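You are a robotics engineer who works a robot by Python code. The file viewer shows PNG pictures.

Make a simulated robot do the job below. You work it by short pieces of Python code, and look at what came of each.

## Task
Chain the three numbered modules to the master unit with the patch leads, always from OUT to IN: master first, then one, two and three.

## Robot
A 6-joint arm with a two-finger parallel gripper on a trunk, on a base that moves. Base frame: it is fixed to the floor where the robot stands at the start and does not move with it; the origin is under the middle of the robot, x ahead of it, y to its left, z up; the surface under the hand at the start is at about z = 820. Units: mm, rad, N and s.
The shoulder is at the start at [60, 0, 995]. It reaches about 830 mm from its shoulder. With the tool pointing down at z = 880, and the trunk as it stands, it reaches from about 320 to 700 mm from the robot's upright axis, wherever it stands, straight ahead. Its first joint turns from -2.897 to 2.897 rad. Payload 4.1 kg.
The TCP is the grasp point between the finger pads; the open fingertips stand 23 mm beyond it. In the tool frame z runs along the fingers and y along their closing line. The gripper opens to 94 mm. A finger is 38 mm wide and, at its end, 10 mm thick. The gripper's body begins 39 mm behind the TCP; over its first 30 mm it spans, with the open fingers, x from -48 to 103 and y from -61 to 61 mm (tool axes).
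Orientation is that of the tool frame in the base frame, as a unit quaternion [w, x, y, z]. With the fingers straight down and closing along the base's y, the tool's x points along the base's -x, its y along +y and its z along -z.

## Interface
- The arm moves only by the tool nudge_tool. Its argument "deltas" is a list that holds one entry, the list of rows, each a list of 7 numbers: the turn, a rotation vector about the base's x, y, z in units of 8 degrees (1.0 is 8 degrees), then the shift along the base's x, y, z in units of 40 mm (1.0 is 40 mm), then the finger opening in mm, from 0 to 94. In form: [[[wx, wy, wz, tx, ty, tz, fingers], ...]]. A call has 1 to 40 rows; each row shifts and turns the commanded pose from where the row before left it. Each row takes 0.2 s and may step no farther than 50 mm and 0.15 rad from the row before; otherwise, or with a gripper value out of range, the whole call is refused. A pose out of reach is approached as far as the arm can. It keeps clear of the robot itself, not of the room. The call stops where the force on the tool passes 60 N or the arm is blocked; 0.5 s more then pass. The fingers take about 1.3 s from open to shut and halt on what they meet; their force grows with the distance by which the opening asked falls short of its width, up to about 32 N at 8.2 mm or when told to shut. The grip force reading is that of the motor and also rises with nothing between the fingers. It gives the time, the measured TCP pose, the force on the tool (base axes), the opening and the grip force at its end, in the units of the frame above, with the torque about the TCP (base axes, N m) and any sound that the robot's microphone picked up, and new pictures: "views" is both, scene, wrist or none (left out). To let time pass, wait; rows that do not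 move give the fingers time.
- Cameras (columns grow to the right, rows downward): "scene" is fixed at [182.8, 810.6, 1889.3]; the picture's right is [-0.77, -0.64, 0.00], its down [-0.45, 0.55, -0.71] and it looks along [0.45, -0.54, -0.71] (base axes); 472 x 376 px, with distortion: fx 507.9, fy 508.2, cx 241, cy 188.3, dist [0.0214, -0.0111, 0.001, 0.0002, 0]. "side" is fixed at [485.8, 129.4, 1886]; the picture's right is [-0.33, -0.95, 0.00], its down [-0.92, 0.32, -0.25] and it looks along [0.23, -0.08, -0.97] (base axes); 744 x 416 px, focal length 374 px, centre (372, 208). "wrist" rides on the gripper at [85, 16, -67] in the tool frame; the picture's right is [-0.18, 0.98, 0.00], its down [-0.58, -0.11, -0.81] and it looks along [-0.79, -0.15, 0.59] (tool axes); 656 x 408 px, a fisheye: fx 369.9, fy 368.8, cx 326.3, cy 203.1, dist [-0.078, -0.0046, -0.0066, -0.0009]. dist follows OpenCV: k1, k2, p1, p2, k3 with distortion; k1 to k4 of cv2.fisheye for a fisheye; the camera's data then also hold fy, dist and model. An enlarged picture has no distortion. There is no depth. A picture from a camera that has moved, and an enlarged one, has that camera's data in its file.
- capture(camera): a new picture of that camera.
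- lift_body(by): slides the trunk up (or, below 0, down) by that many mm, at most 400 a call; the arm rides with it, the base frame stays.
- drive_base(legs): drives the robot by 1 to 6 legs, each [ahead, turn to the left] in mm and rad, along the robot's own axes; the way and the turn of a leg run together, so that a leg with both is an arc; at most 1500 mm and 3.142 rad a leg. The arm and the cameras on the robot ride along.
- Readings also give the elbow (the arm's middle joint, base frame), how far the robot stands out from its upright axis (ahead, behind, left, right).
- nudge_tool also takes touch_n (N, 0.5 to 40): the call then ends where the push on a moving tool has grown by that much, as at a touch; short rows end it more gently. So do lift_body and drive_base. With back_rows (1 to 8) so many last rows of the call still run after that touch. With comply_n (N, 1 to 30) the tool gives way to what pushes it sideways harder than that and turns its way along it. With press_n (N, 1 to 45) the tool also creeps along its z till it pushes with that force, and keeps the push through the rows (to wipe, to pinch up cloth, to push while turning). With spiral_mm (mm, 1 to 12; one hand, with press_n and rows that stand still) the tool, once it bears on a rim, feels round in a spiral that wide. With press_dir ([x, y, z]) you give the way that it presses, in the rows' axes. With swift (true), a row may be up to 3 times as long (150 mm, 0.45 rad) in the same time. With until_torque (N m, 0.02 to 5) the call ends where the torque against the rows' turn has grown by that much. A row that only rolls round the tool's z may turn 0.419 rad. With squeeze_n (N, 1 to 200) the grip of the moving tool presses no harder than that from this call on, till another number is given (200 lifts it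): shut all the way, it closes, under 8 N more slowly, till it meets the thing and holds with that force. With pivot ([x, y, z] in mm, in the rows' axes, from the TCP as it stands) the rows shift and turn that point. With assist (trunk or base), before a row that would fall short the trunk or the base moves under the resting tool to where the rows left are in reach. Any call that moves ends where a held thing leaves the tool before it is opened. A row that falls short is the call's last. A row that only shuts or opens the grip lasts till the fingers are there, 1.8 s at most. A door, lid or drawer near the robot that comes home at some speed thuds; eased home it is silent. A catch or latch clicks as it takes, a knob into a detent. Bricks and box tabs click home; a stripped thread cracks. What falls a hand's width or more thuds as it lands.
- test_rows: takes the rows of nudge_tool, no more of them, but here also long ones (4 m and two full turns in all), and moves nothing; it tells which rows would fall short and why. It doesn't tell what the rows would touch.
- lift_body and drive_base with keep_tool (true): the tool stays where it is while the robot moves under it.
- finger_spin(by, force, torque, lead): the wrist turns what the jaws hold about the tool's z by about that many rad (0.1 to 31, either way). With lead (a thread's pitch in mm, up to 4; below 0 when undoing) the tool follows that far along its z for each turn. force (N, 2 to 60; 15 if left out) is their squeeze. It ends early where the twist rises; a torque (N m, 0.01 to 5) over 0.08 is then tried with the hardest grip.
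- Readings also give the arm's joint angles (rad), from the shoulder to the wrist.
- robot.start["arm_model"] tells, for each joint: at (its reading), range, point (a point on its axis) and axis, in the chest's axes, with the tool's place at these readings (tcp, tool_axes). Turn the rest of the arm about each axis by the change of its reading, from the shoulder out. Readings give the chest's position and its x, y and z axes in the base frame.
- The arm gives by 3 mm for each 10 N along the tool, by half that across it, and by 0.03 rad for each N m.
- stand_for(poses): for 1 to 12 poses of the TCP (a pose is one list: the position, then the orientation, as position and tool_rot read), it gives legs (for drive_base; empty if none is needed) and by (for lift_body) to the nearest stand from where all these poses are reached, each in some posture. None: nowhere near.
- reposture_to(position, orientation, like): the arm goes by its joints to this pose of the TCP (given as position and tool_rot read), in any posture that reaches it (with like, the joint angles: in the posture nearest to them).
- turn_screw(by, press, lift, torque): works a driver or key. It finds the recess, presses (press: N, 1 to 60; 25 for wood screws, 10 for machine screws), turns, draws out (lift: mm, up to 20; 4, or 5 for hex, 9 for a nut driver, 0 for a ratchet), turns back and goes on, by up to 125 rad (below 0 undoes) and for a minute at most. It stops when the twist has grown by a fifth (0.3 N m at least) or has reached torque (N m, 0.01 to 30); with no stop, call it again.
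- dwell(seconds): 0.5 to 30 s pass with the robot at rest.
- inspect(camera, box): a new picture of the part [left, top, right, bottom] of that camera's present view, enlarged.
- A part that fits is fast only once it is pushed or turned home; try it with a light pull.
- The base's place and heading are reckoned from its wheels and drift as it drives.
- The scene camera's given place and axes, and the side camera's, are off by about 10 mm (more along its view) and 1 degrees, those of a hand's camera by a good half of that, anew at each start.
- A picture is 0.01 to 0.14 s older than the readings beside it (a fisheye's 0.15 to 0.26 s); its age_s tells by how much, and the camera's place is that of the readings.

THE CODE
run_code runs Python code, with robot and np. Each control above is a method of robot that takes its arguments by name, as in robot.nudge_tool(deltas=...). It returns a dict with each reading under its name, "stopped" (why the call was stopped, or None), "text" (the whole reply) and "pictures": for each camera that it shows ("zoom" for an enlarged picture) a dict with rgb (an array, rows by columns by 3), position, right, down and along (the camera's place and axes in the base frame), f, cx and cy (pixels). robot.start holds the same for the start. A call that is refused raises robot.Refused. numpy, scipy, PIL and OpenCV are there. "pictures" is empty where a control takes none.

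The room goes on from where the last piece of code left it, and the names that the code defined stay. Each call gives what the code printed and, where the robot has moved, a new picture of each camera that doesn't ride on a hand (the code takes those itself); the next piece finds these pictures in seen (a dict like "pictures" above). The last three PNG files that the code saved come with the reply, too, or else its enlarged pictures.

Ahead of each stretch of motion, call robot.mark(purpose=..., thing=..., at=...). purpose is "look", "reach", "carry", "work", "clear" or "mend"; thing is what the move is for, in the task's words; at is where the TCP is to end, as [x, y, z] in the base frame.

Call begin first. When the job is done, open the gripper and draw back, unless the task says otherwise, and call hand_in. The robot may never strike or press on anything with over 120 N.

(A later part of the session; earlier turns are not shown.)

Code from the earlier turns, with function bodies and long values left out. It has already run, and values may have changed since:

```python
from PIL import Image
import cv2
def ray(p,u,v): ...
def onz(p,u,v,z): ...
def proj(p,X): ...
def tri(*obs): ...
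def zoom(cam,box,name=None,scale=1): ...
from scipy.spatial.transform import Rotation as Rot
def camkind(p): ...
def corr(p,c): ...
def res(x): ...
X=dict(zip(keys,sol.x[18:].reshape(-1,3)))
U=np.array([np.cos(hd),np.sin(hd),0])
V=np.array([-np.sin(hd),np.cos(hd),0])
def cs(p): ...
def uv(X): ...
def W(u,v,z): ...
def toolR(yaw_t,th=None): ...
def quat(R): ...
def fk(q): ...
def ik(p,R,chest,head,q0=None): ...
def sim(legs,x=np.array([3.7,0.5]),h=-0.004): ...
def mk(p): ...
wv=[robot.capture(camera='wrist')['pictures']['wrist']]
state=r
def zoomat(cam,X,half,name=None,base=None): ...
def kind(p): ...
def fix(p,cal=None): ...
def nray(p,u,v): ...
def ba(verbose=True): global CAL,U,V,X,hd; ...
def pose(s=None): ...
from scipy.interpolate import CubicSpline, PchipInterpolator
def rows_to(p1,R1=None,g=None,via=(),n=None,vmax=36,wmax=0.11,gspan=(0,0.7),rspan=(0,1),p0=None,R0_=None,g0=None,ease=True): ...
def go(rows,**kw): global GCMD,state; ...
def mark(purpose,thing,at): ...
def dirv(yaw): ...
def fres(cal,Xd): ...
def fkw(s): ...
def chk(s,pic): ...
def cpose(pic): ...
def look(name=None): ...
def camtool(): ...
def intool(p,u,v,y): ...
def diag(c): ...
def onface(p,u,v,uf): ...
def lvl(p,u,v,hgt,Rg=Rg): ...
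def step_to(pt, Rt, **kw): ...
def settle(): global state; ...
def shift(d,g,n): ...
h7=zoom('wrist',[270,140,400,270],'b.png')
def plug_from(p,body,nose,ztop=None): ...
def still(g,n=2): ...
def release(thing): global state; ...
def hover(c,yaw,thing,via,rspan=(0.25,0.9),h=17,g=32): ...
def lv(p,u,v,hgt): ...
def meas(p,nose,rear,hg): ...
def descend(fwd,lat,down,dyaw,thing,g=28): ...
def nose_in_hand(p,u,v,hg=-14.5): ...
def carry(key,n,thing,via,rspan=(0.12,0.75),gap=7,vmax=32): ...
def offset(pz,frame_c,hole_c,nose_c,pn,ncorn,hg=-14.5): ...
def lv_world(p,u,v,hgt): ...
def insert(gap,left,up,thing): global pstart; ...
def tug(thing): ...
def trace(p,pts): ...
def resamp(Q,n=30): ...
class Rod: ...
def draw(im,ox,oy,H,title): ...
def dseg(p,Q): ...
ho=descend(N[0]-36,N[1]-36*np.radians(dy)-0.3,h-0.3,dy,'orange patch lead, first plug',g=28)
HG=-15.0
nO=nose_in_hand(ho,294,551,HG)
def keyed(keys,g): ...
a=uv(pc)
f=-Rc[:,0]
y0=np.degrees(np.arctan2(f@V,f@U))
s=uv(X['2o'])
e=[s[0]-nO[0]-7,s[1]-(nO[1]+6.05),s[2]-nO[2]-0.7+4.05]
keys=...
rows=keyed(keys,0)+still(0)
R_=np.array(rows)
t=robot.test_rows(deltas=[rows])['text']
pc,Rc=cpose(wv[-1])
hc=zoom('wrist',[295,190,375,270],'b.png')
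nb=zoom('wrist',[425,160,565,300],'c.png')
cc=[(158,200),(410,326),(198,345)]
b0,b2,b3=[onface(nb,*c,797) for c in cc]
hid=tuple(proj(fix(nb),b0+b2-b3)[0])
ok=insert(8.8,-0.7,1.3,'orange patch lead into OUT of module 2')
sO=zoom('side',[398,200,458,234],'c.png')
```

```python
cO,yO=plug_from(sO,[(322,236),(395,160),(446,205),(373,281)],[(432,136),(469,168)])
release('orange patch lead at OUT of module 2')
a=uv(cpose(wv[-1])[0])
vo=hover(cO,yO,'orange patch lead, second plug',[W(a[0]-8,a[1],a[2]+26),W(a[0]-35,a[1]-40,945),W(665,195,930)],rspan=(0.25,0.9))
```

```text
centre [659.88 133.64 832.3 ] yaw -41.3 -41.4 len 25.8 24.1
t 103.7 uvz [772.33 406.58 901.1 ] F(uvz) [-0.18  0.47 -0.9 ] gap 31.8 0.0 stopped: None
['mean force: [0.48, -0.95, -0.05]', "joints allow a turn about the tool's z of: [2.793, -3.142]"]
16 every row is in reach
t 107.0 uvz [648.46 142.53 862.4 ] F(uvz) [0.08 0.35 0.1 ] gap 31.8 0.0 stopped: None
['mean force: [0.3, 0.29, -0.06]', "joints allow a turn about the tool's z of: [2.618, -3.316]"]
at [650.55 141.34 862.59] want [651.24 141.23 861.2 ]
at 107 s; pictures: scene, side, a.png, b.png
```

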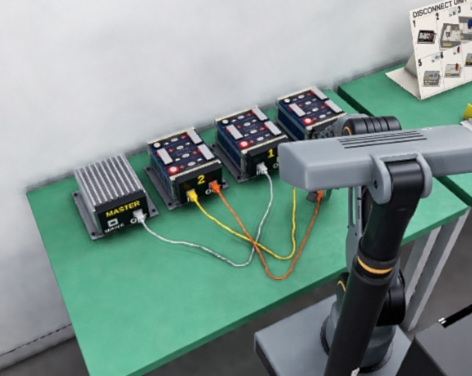

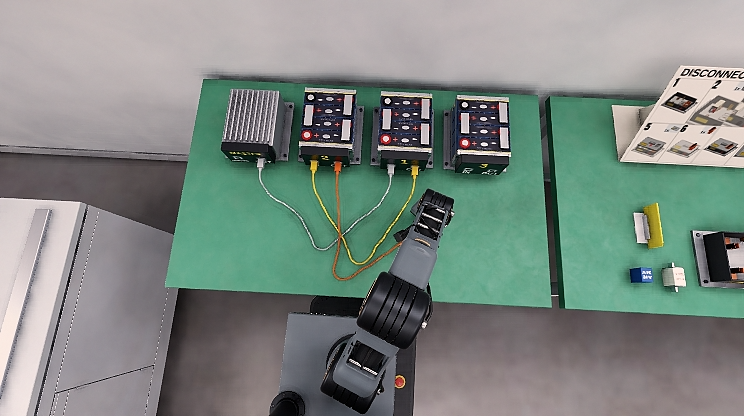

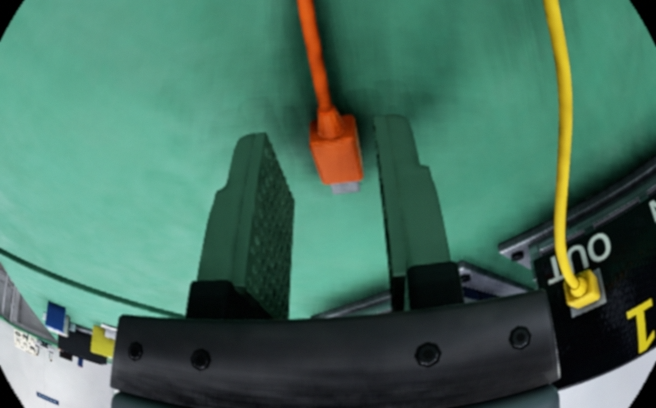

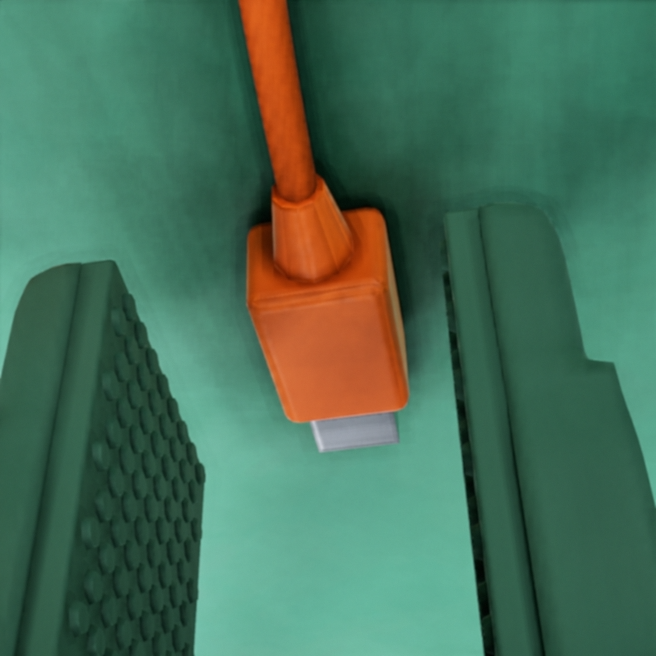

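```python
h=cpose(vo)[0][2]-844.2
print(uv(cpose(vo)[0]),uv(pose()[0]),uv(fkw(state)[0]))
N,B=meas(vo,[(319,452),(400,443)],[(246,303),(387,285)],-14.5-h)
dy=np.degrees(np.arctan2((N-B)[1],(N-B)[0])); assert abs(dy)<4 and abs(N[0]-36)<8 and abs(N[1])<6
ho=descend(N[0]-36,N[1]-36*np.radians(dy)-0.3,h-0.3,dy,'orange patch lead, second plug',g=28)
```

```text
[650.55 141.34 862.59] [648.46 142.53 862.4 ] [647.05 144.13 863.54]
hg -32.9 nose [ 37.39   1.74 -32.89] w 11.92 rear [  0.61   1.27 -30.79] w 16.69 len 36.79 yaw 0.7 0.2
t 108.3 uvz [650.79 143.74 846.  ] F(uvz) [0.06 0.13 0.6 ] gap 27.7 0.1 stopped: None
["joints allow a turn about the tool's z of: [2.618, -3.316]"]
t 109.0 uvz [650.93 142.51 845.9 ] F(uvz) [0.42 0.59 1.  ] gap 16.0 32.0 stopped: None
['mean force: [0.16, 0.35, 0.39]', "joints allow a turn about the tool's z of: [2.618, -3.316]"]
[651.95 141.33 845.6 ] [652.24 141.16 844.5 ]
at 109 s; pictures: scene, side, a.png, b.png
```

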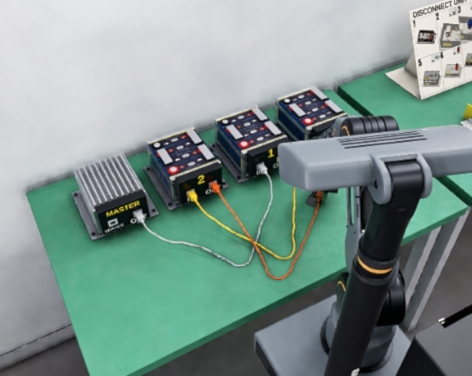

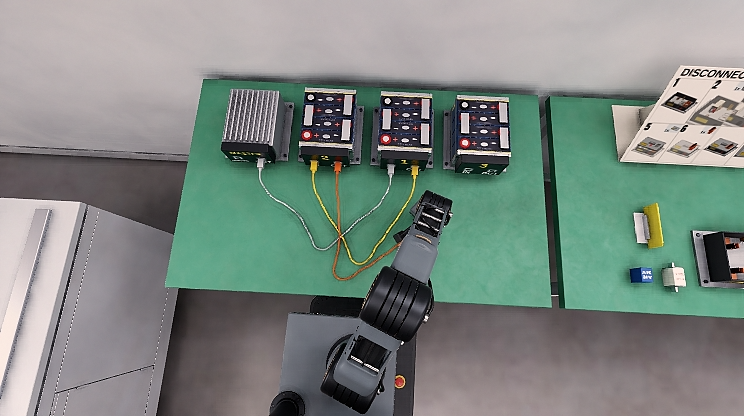

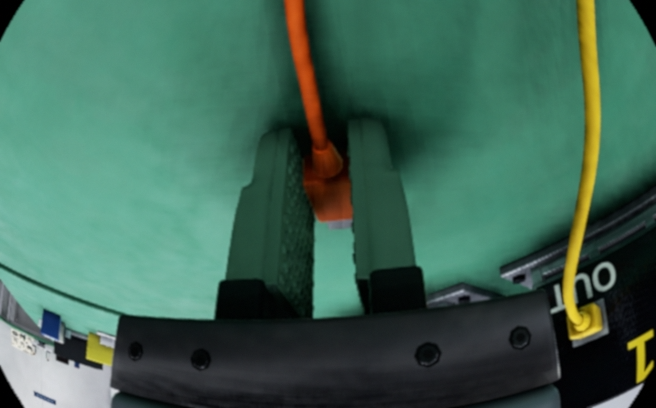

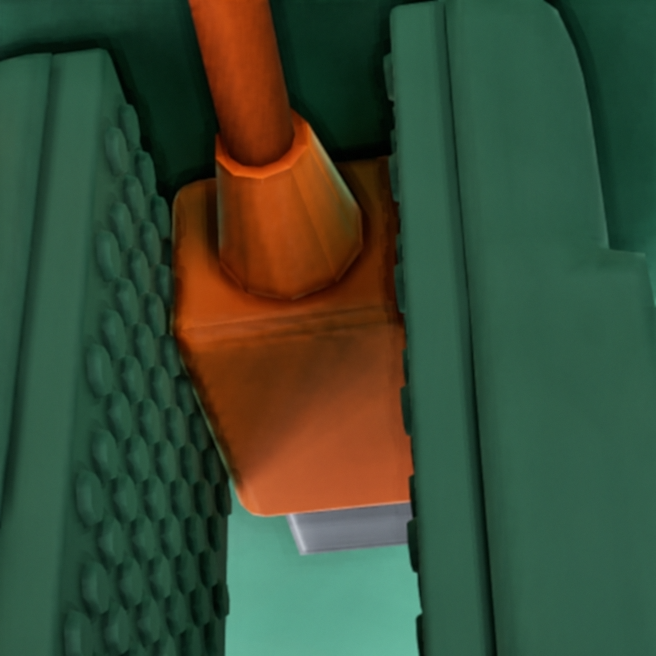

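```python
HG=-15.7
nO=nose_in_hand(ho,302,555,HG); nO2=nO+[0,0,0.7]
a=uv(cpose(wv[-1])[0])
hc=carry('3i',nO2,'orange patch lead to IN of module 3',[W(a[0]+3,a[1]-6,872),W(a[0]+35,a[1]-75,898)],vmax=20,rspan=(0.12,0.8))
nb=zoomat('wrist',X['3o'],70,'c.png',fix(wv[-1]))
```

```text
nose corner [ 37.39  -6.06 -15.7 ]
15 every row is in reach
t 112.1 uvz [750.79  30.75 899.5 ] F(uvz) [ 0.45 -0.04  0.1 ] gap 16.0 32.0 stopped: None
['mean force: [0.09, -0.14, 0.48]', "joints allow a turn about the tool's z of: [3.491, -2.443]"]
at [752.15  28.32 899.25] want [751.92  30.87 900.9 ] [-0.11  0.2  -0.02]
at 112 s; pictures: scene, side, a.png, b.png, c.png
```

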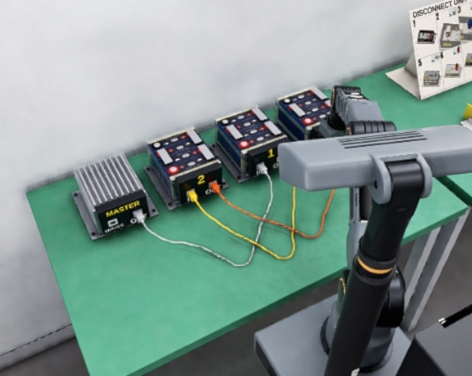

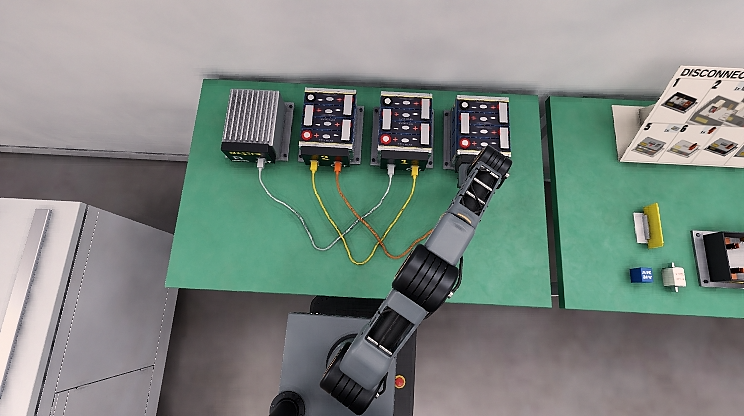

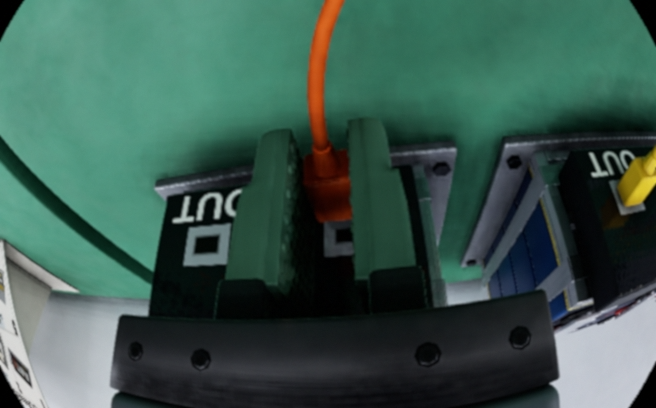

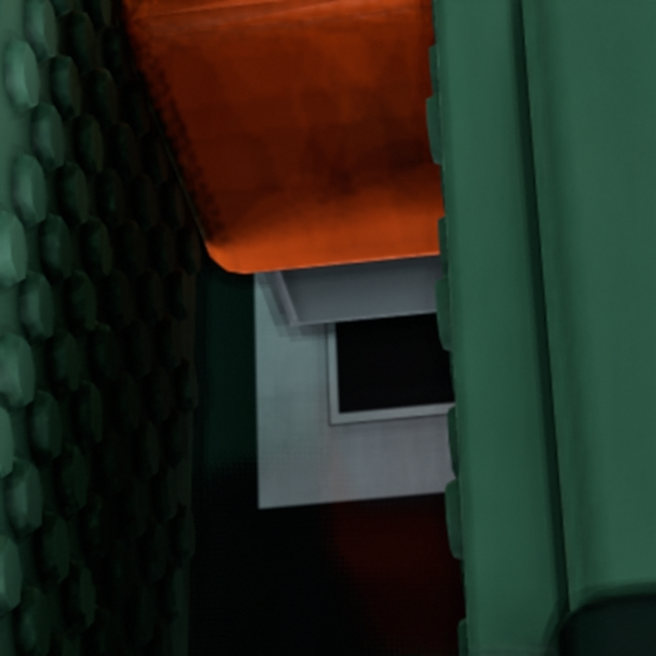

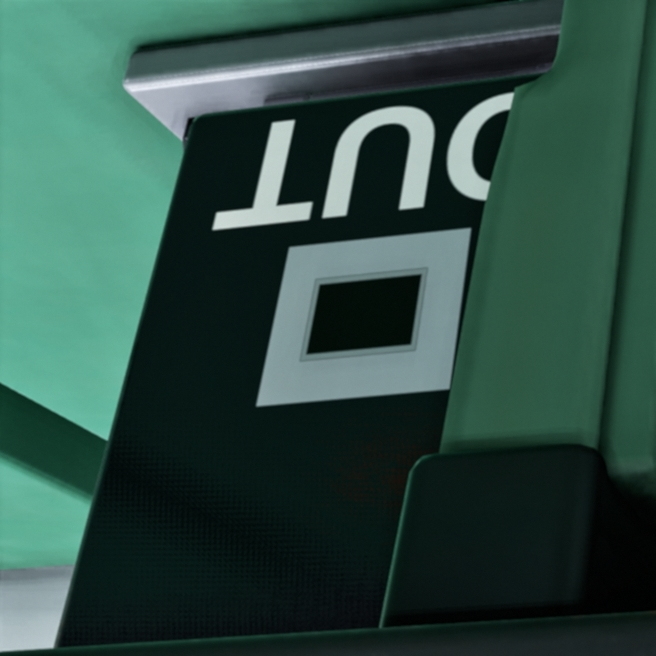

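```python
c3o=[(289,247),(471,227),(450,389),(256,407)]
d=offset(hc,(259,509),(340,412),(298,326),nb,c3o,hg=HG)
```

```text
face [797.2 796.6 796.2] frame [796.52  18.64 892.78] hole [796.52  24.01 886.63] nose [790.05  22.46 883.55] neighbour [796.52 -38.   882.39] => gap, left, up [6.47 2.25 2.53]
at 112 s; pictures: none, as the robot has not moved
```

```python
ok=insert(7.2,2.0,1.7,'orange patch lead into IN of module 3'); print(ok)
if ok: tug('orange patch lead at IN of module 3')
look('a.png'); zoom('wrist',[270,140,400,270],'b.png');
```

```text
t 113.6 uvz [765.26  32.95 902.5 ] F(uvz) [-5.95 -1.52  0.9 ] gap 16.0 32.4 stopped: None
["joints allow a turn about the tool's z of: [3.491, -2.443]"]
travel [14.47  2.2   3.  ]
t 115.1 uvz [770.7   34.38 901.7 ] F(uvz) [-15.97   0.33   0.8 ] gap 16.0 32.2 stopped: None
['mean force: [-10.48, 3.44, 0.51]', "joints allow a turn about the tool's z of: [3.491, -2.443]", 'heard: snap']
travel [19.91  3.63  2.2 ]
True
t 116.1 uvz [770.35  34.46 901.2 ] F(uvz) [ 3.08 -3.32 -1.3 ] gap 16.0 31.7 stopped: None
['mean force: [2.56, -4.68, -1.45]', "joints allow a turn about the tool's z of: [3.491, -2.443]"]
moved [-0.35  0.08 -0.5 ] pull [ 4.06 -3.46 -1.45]
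at 116 s; pictures: scene, side, a.png, b.png
```

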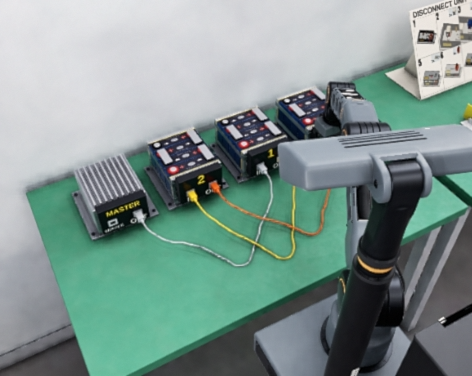

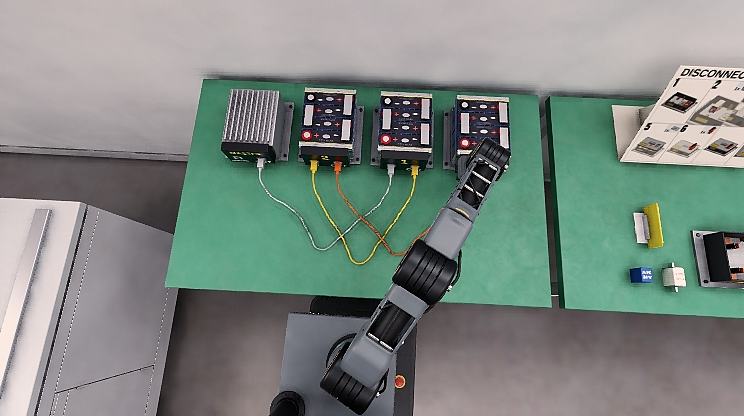

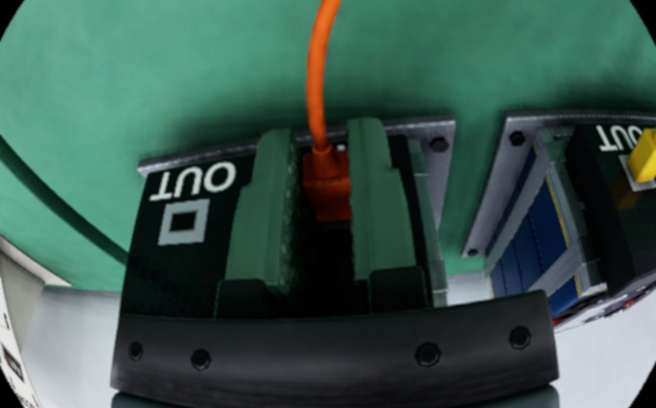

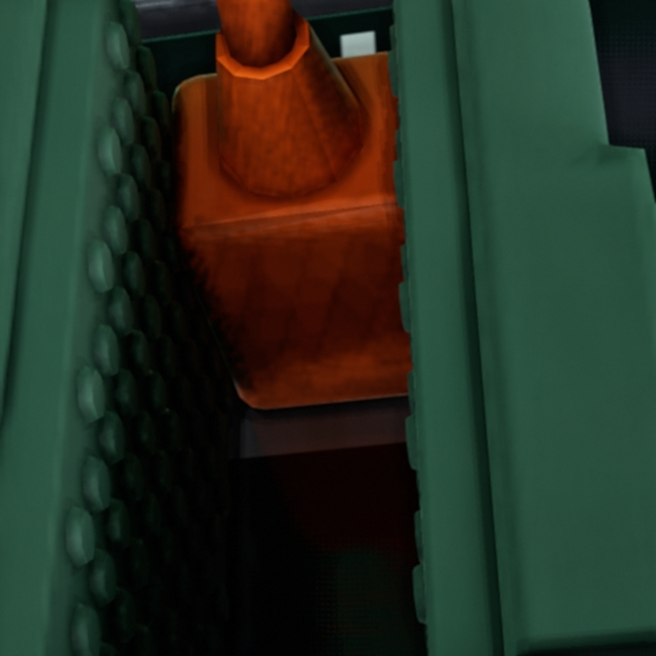

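```python
release('orange patch lead at IN of module 3')
a=uv(cpose(wv[-1])[0]); pt=W(600,30,1010)
rows=step_to(pt,toolR(0),g=94,via=[W(a[0]-8,a[1],a[2]+26),W(a[0]-50,a[1],965)],gspan=(0.35,1))+still(94)
print(robot.test_rows(deltas=[rows])['text'])
mark('clear','patch leads',pt); go(rows)
f1=zoom('side',[240,148,352,186],'a.png'); f2=zoom('side',[375,150,487,190],'b.png'); f3=zoom('scene',[100,150,290,250],'c.png',2)
```

```text
t 117.3 uvz [769.9   33.12 903.2 ] F(uvz) [0.41 0.05 0.  ] gap 31.6 0.0 stopped: None
['mean force: [0.56, -0.33, -0.06]', "joints allow a turn about the tool's z of: [3.491, -2.443]"]
every row is in reach
t 119.5 uvz [ 593.49   32.96 1009.5 ] F(uvz) [-0.4  -0.36 -0.1 ] gap 93.9 0.2 stopped: None
['mean force: [-0.12, -0.3, 0.0]', "joints allow a turn about the tool's z of: [3.665, -2.269]"]
at 120 s; pictures: scene, side, a.png, b.png, c.png
```

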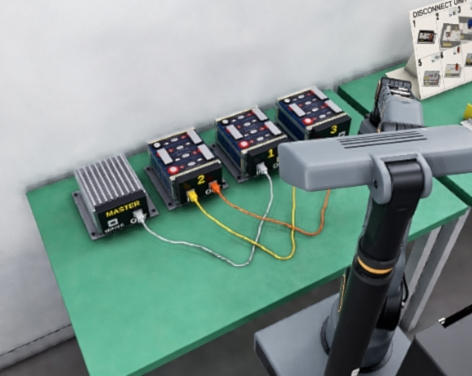

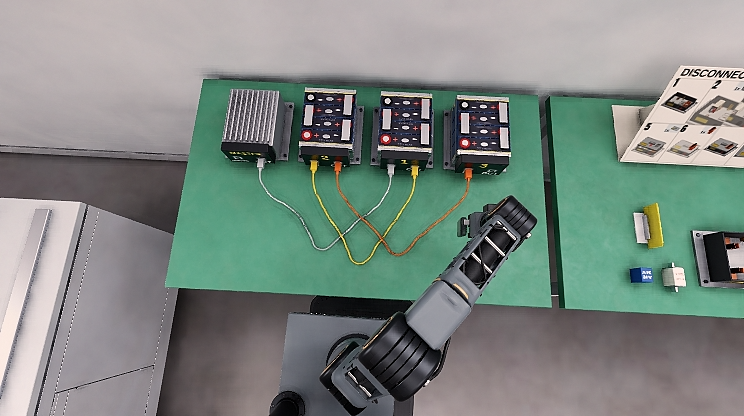

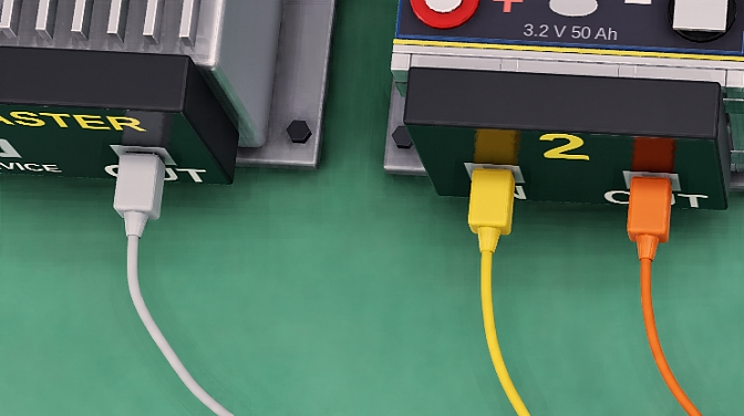

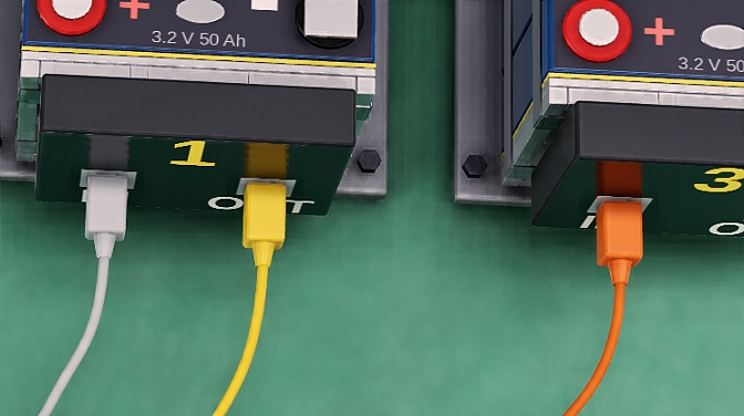

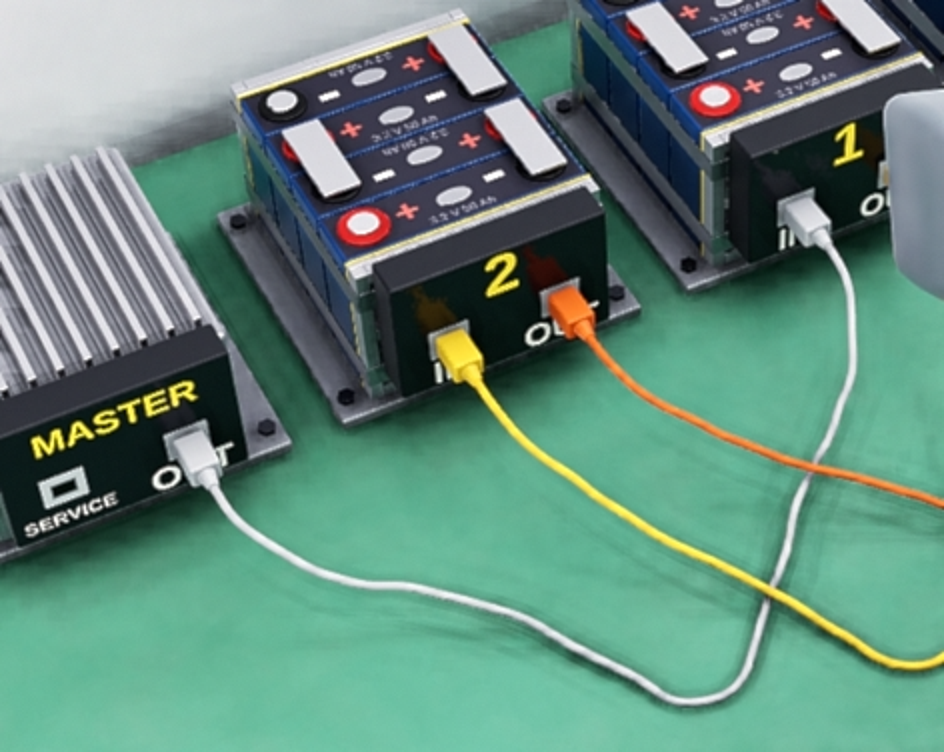

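```python
sd=robot.capture(camera='side')['pictures']['side']; tiles=[]
for k in ('Mo','1i','1o','2i','2o','3i'):
    z=zoomat('side',X[k]-U*12,22,None,fix(sd)); q=fix(z)
    # rectify onto the plane of the plugs' top face
    us=np.linspace(806,750,448); vs=np.linspace(20,-20,320)+uv(X[k])[1]; G=np.array([W(a,b,X[k][2]+6.5) for a in us for b in vs])
    m=proj(q,G).reshape(448,320,2).astype(np.float32); tiles.append(cv2.remap(z['rgb'],m[...,0],m[...,1],cv2.INTER_CUBIC))
im=Image.fromarray(np.vstack([np.hstack(tiles[:3]),np.hstack(tiles[3:])])); im.save('a.png')
```

```text
at 120 s; pictures: a.png
```

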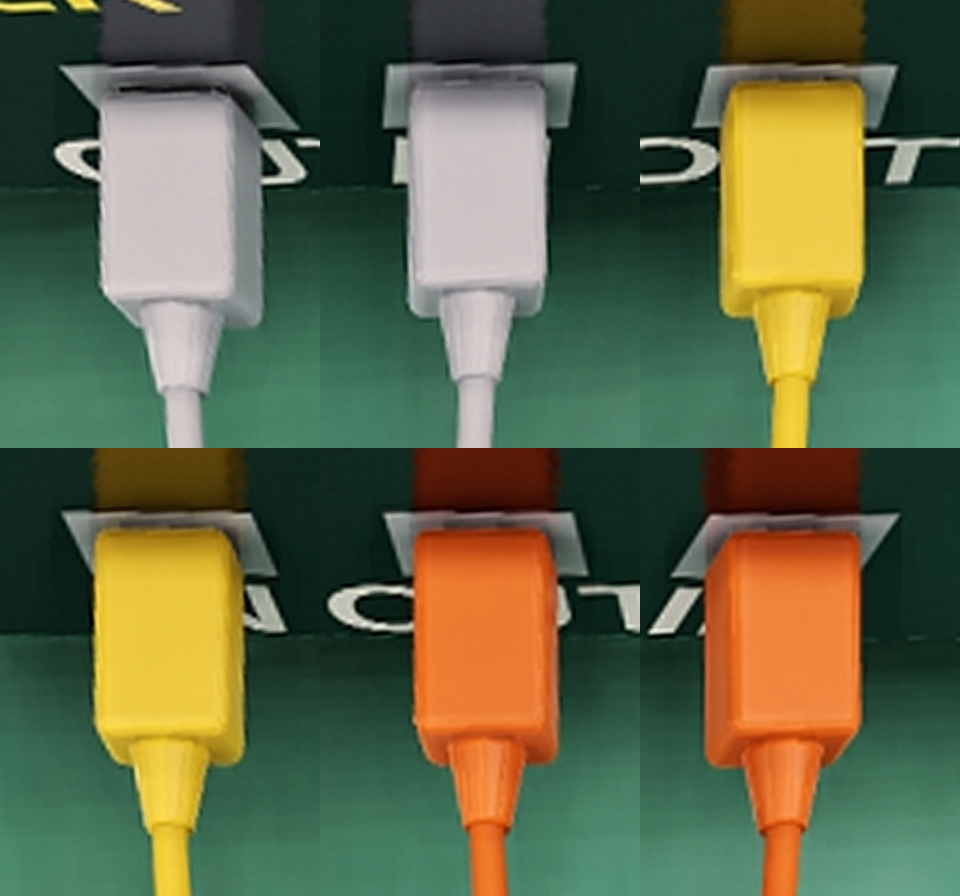

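```python
p7,R7=cpose(h7); print('first grip at',uv(p7))
pt=p7-U*12+[0,0,18]
rows=step_to(pt,toolR(0),g=32,via=[W(680,450,975),W(735,605,940)],gspan=(0,0.6),vmax=42)+still(32)
t=robot.test_rows(deltas=[rows])['text']; print(len(rows),t); assert 'every row' in t
mark('mend','white patch lead at master OUT',p7-U*4); go(rows); look('a.png'); print(uv(cpose(wv[-1])[0]),uv(pt))
hm=zoom('wrist',[255,110,415,270],'b.png'); nm=zoomat('wrist',X['Ms'],70,'c.png',fix(wv[-1]))
```

```text
first grip at [775.17 624.17 898.48]
23 every row is in reach
t 124.2 uvz [ 588.82  624.93 1026.7 ] F(uvz) [-1.3   0.04 -0.3 ] gap 32.2 0.1 stopped: None
['mean force: [0.05, -0.11, -0.39]', "joints allow a turn about the tool's z of: [2.094, -3.665]"]
[ 590.92  623.54 1026.  ] [763.17 624.17 916.48]
at 124 s; pictures: scene, side, a.png, b.png, c.png
```

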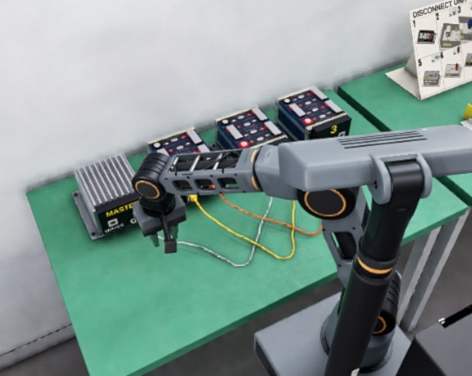

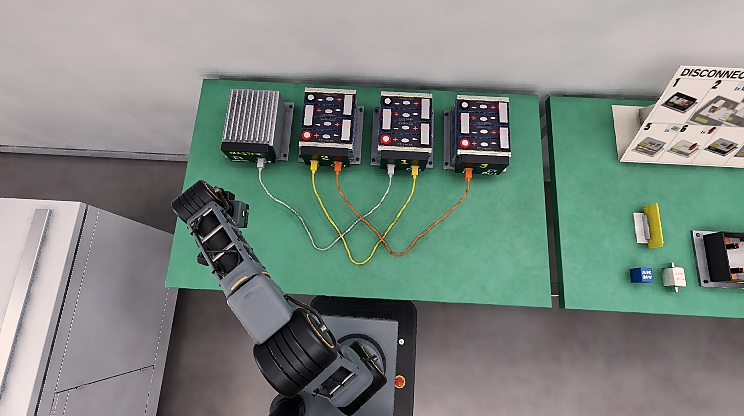

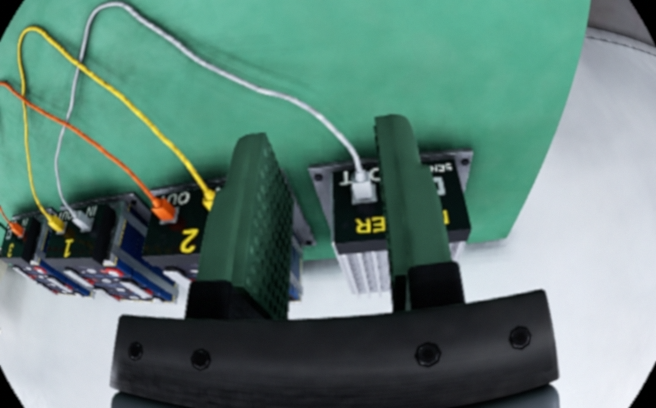

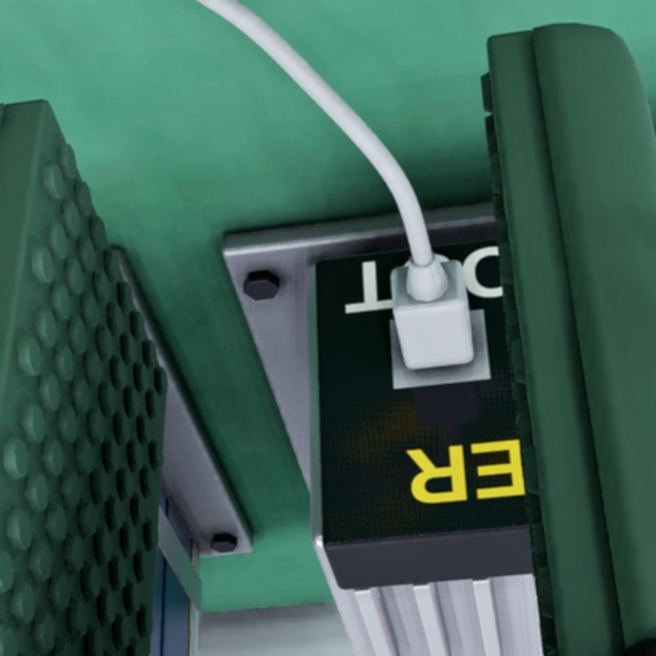

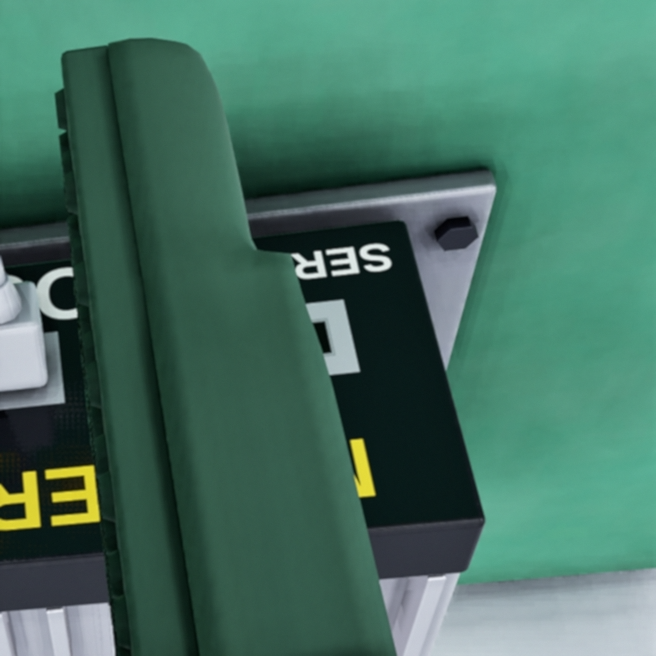

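```python
print([uv(onface(hm,*c,796.5)) for c in [(394,389),(491,379)]],uv(X['Mo']))
pt=p7-U*12+[0,0,18]
rows=step_to(pt,toolR(0),g=32,via=[pt-U*25+[0,0,28]],vmax=36)+still(32)
t=robot.test_rows(deltas=[rows])['text']; print(len(rows),t); assert 'every row' in t
mark('mend','white patch lead at master OUT',p7-U*4); go(rows); look('a.png'); print(uv(cpose(wv[-1])[0]),uv(pt))
hm=zoom('wrist',[255,90,415,250],'b.png'); nm=zoomat('wrist',X['Ms'],70,'c.png',fix(wv[-1]))
```

```text
[array([796.5 , 613.3 , 893.36]), array([796.5 , 637.08, 893.4 ])] [796.07 623.83 882.82]
10 every row is in reach
t 126.5 uvz [761.33 624.66 916.1 ] F(uvz) [-0.31  0.53 -0.6 ] gap 32.2 0.2 stopped: None
['mean force: [0.18, 0.06, -0.04]', "joints allow a turn about the tool's z of: [2.443, -3.491]"]
[762.35 621.13 916.01] [763.17 624.17 916.48]
at 127 s; pictures: scene, side, a.png, b.png, c.png
```

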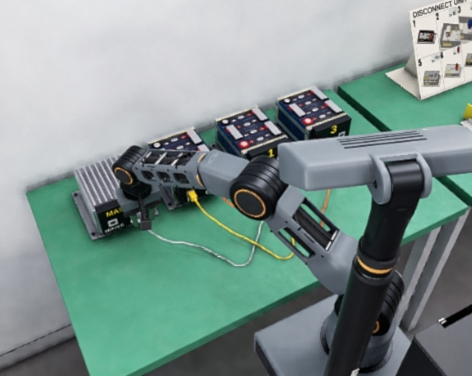

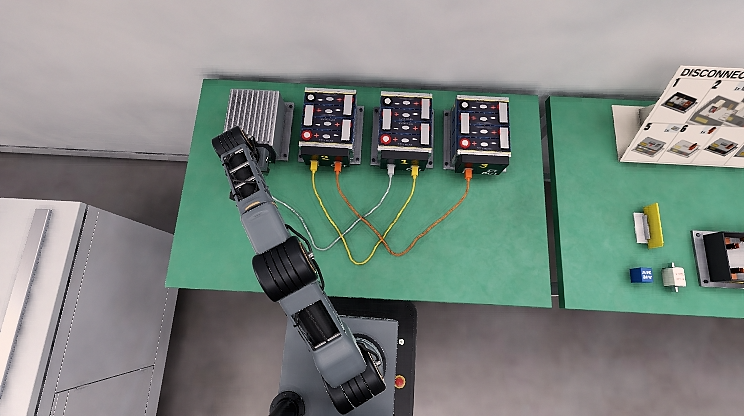

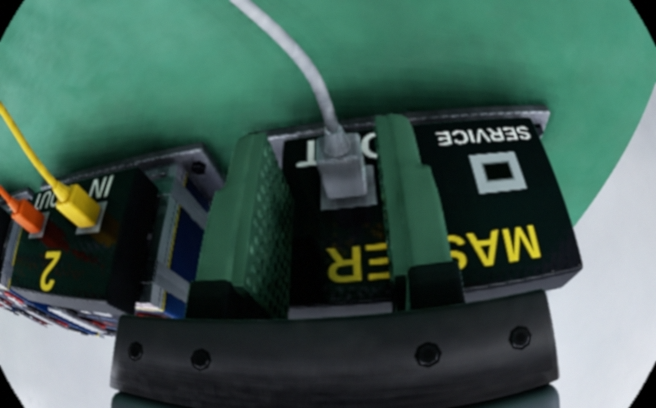

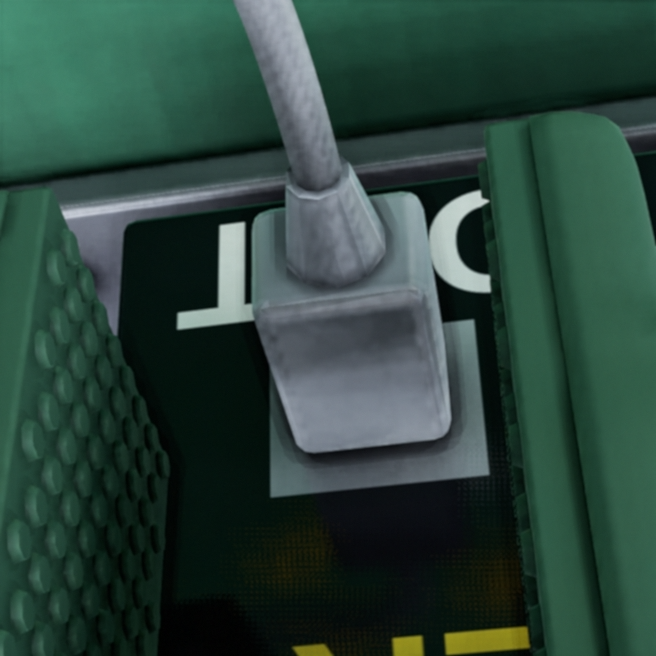

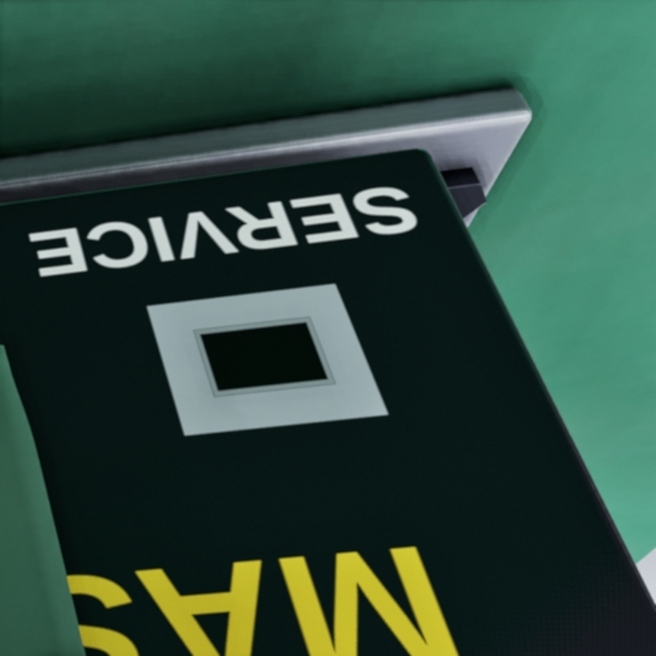

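```python
cs4=[(146,306),(336,283),(389,415),(185,436)]
cu=fix(hm)['position']@U; b=[uv(onface(nm,*c,796)) for c in cs4]; fr=[uv(onface(hm,*c,796)) for c in [(271,497),(490,475)]]
est=[cu+(796-cu)*k for k in (24/((b[1][1]+b[2][1]-b[0][1]-b[3][1])/2),68.4/(b[3][1]-fr[0][1]),24/(fr[1][1]-fr[0][1]))]; uf_=np.average(est,weights=[1,2,1])
ctr=np.mean([uv(onface(hm,*c,uf_)) for c in [(271,497),(490,475)]],0)-[0,0,10.5]; print(est,ctr)
pt=W(ctr[0]-26.5,ctr[1]-0.2,ctr[2]+16.5); print(uv(pt-cpose(wv[-1])[0]),uv(pt-p7))
assert np.linalg.norm(pt-p7)<9
mark('mend','white patch lead at master OUT',pt)
pc=cpose(wv[-1])[0]
go(step_to(pt,toolR(0),g=28,n=4,via=[pc+(pt-pc)*[.8,.8,.5]]),touch_n=3)
assert state['stopped'] is None
go([[0,0,0,0,0,0,0.]]); look(); zoom('wrist',[270,140,400,270],'a.png')
```

```text
[np.float64(798.1076596983879), np.float64(797.8879173362312), np.float64(799.0968570667819)] [798.25 623.48 881.14]
[  9.39   2.15 -18.37] [-3.43 -0.89 -0.84]
t 128.0 uvz [771.53 625.98 899.  ] F(uvz) [ 0.18 -0.47 -0.3 ] gap 28.3 0.1 stopped: None
["joints allow a turn about the tool's z of: [2.443, -3.491]"]
t 128.7 uvz [771.05 625.27 897.8 ] F(uvz) [-0.16 -2.1  -0.2 ] gap 16.2 31.7 stopped: None
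['mean force: [-0.47, -0.36, 0.38]', "joints allow a turn about the tool's z of: [2.443, -3.491]"]
at 129 s; pictures: scene, side, a.png
```

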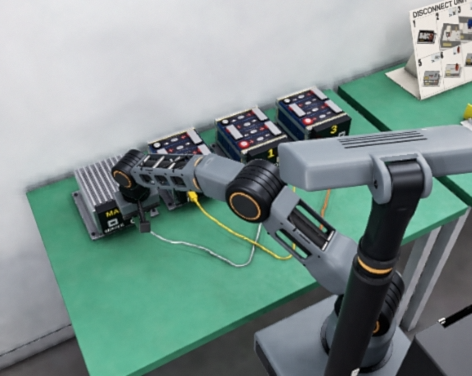

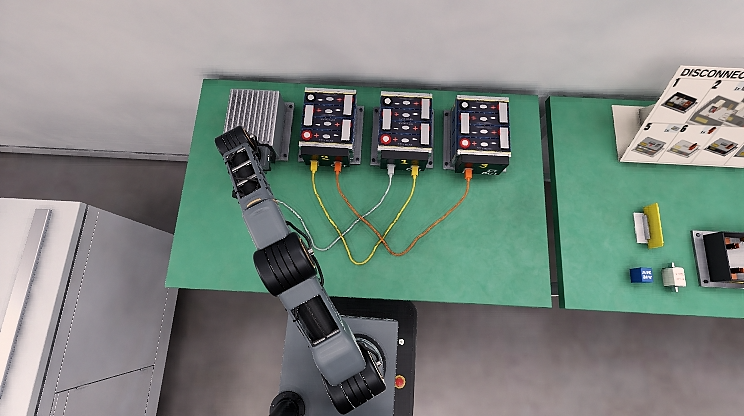

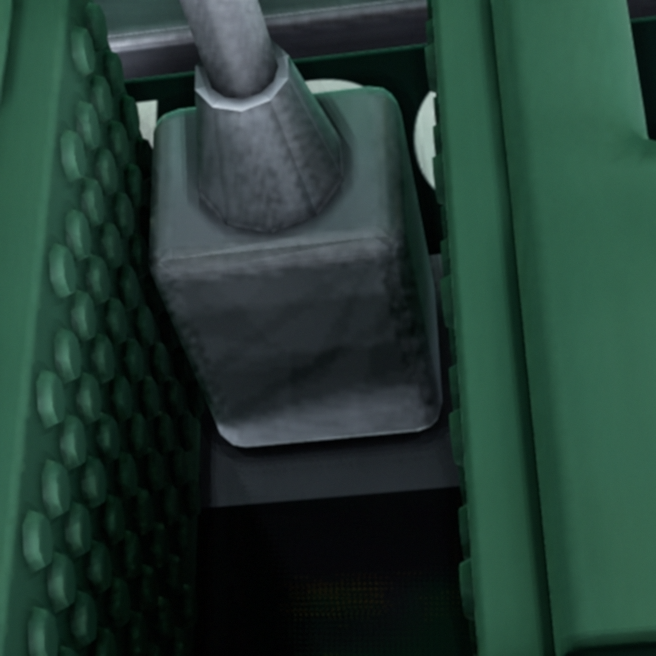

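```python
p0_=pose()[0]; mark('mend','white patch lead into master OUT',p0_+U*1.5)
go(still(0,5),press_n=20,press_dir=[float(a) for a in U]); print('travel',uv(pose()[0]-p0_))
look(); zoom('wrist',[270,140,400,270],'a.png')
ph=pose()[0]; f=uv(state['wrist_force'])[0]; mark('work','white patch lead at master OUT, light pull',ph)
go(shift(-U*((6-f)/2.4),0,3)+still(0)); print('moved',uv(pose()[0]-ph),'pull',uv(state['mean force']))
look(); zoom('wrist',[270,140,400,270],'b.png');
```

```text
t 129.9 uvz [772.06 626.83 898.4 ] F(uvz) [-19.2   -4.65   1.7 ] gap 16.1 31.9 stopped: None
['mean force: [-14.07, 0.9, 1.11]', "joints allow a turn about the tool's z of: [2.443, -3.491]"]
travel [1.01 1.56 0.6 ]
t 131.1 uvz [771.75 626.81 897.9 ] F(uvz) [ 8.12 -1.93  0.1 ] gap 16.1 32.5 stopped: None
['mean force: [5.56, -1.92, 0.13]', "joints allow a turn about the tool's z of: [2.443, -3.491]"]
moved [-0.32 -0.01 -0.5 ] pull [5.88 0.19 0.13]
at 131 s; pictures: scene, side, a.png, b.png
```

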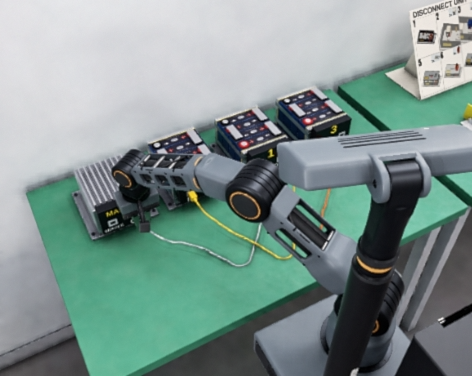

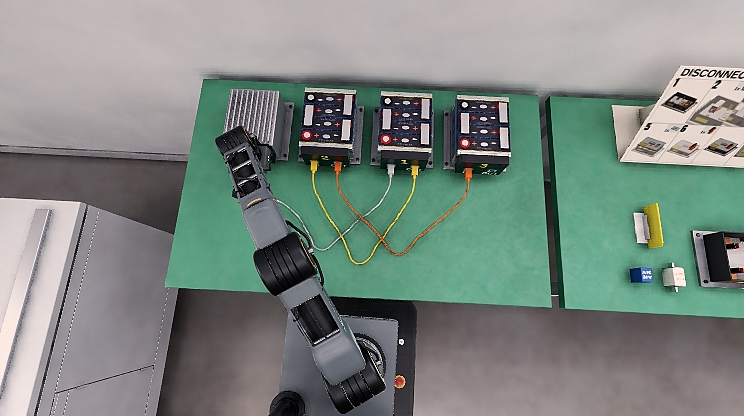

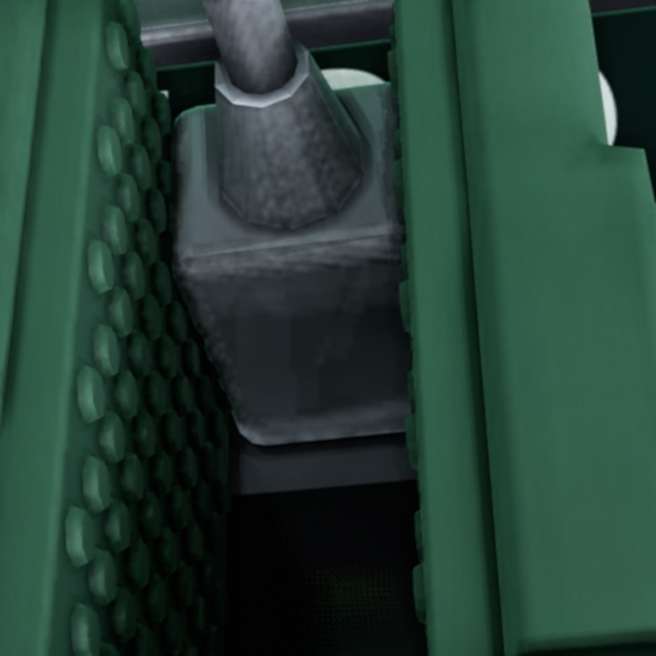

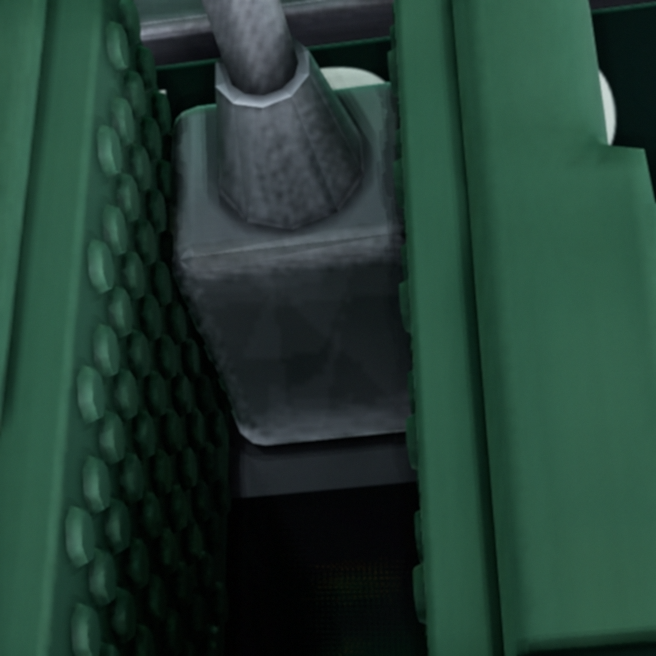

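```python
release('white patch lead at master OUT')
a=uv(cpose(wv[-1])[0]); pt=W(600,630,1010)
rows=step_to(pt,toolR(0),g=94,via=[W(a[0]-8,a[1],a[2]+26),W(a[0]-50,a[1],965)],gspan=(0.35,1))+still(94)
mark('clear','patch leads',pt); go(rows); look()
sd=robot.capture(camera='side')['pictures']['side']; tiles=[]
for k in ('Mo','1i','1o','2i','2o','3i'):
    z=zoomat('side',X[k]-U*12,22,None,fix(sd)); q=fix(z)
    us=np.linspace(806,750,448); vs=np.linspace(20,-20,320)+uv(X[k])[1]; G=np.array([W(a,b,X[k][2]+6.5) for a in us for b in vs])
    m=proj(q,G).reshape(448,320,2).astype(np.float32); tiles.append(cv2.remap(z['rgb'],m[...,0],m[...,1],cv2.INTER_CUBIC))
Image.fromarray(np.vstack([np.hstack(tiles[:3]),np.hstack(tiles[3:])])).save('a.png')
zoom('side',[210,110,530,290],'b.png');
```

```text
t 132.8 uvz [770.86 624.66 898.  ] F(uvz) [-0.18  0.47 -0.1 ] gap 31.8 0.0 stopped: None
['mean force: [-0.17, -0.52, -0.24]', "joints allow a turn about the tool's z of: [2.443, -3.491]"]
t 135.0 uvz [ 596.7   630.93 1010.  ] F(uvz) [ 0.11 -0.28  0.7 ] gap 94.2 0.1 stopped: None
['mean force: [0.02, 0.37, 0.4]', "joints allow a turn about the tool's z of: [2.094, -3.665]"]
at 135 s; pictures: scene, side, a.png, b.png
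```

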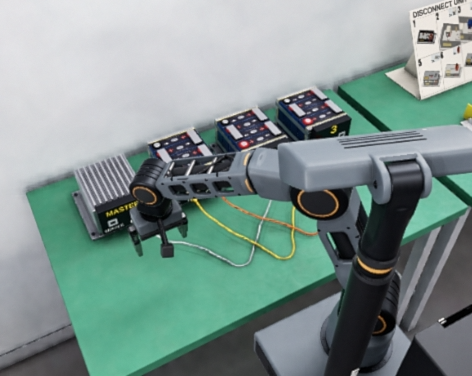

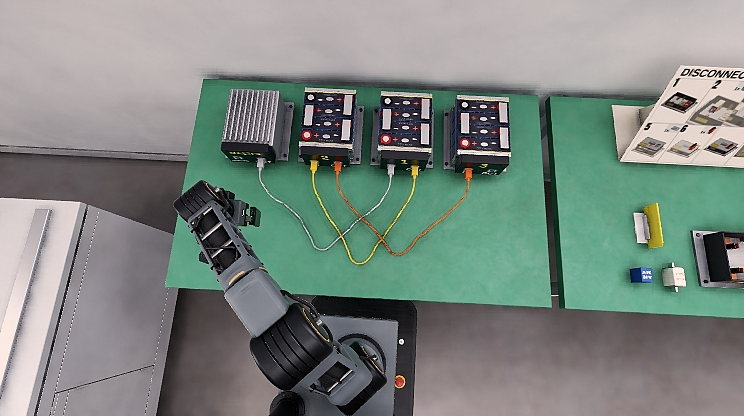

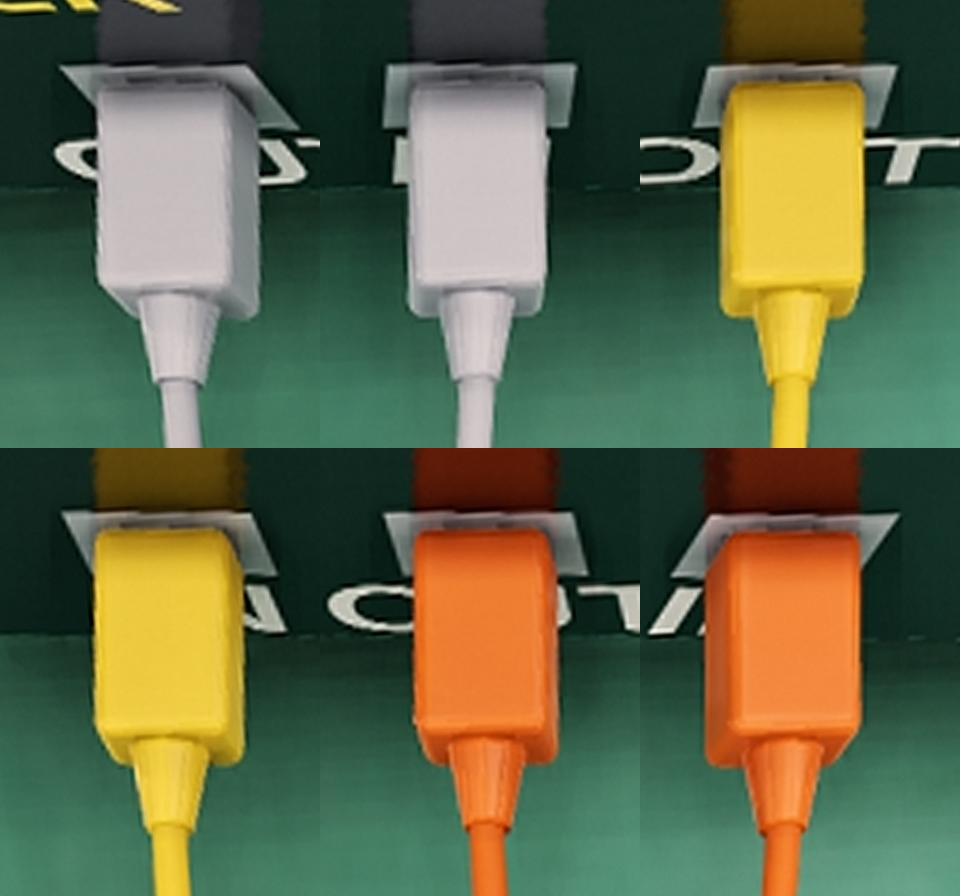

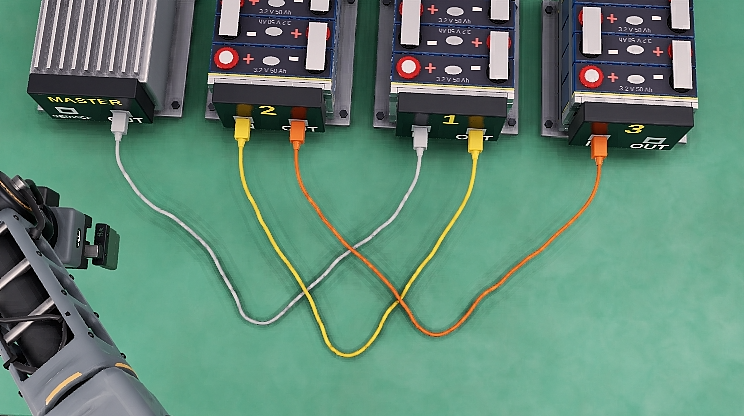

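Request:
hand_in()

```text
Handed in.
```

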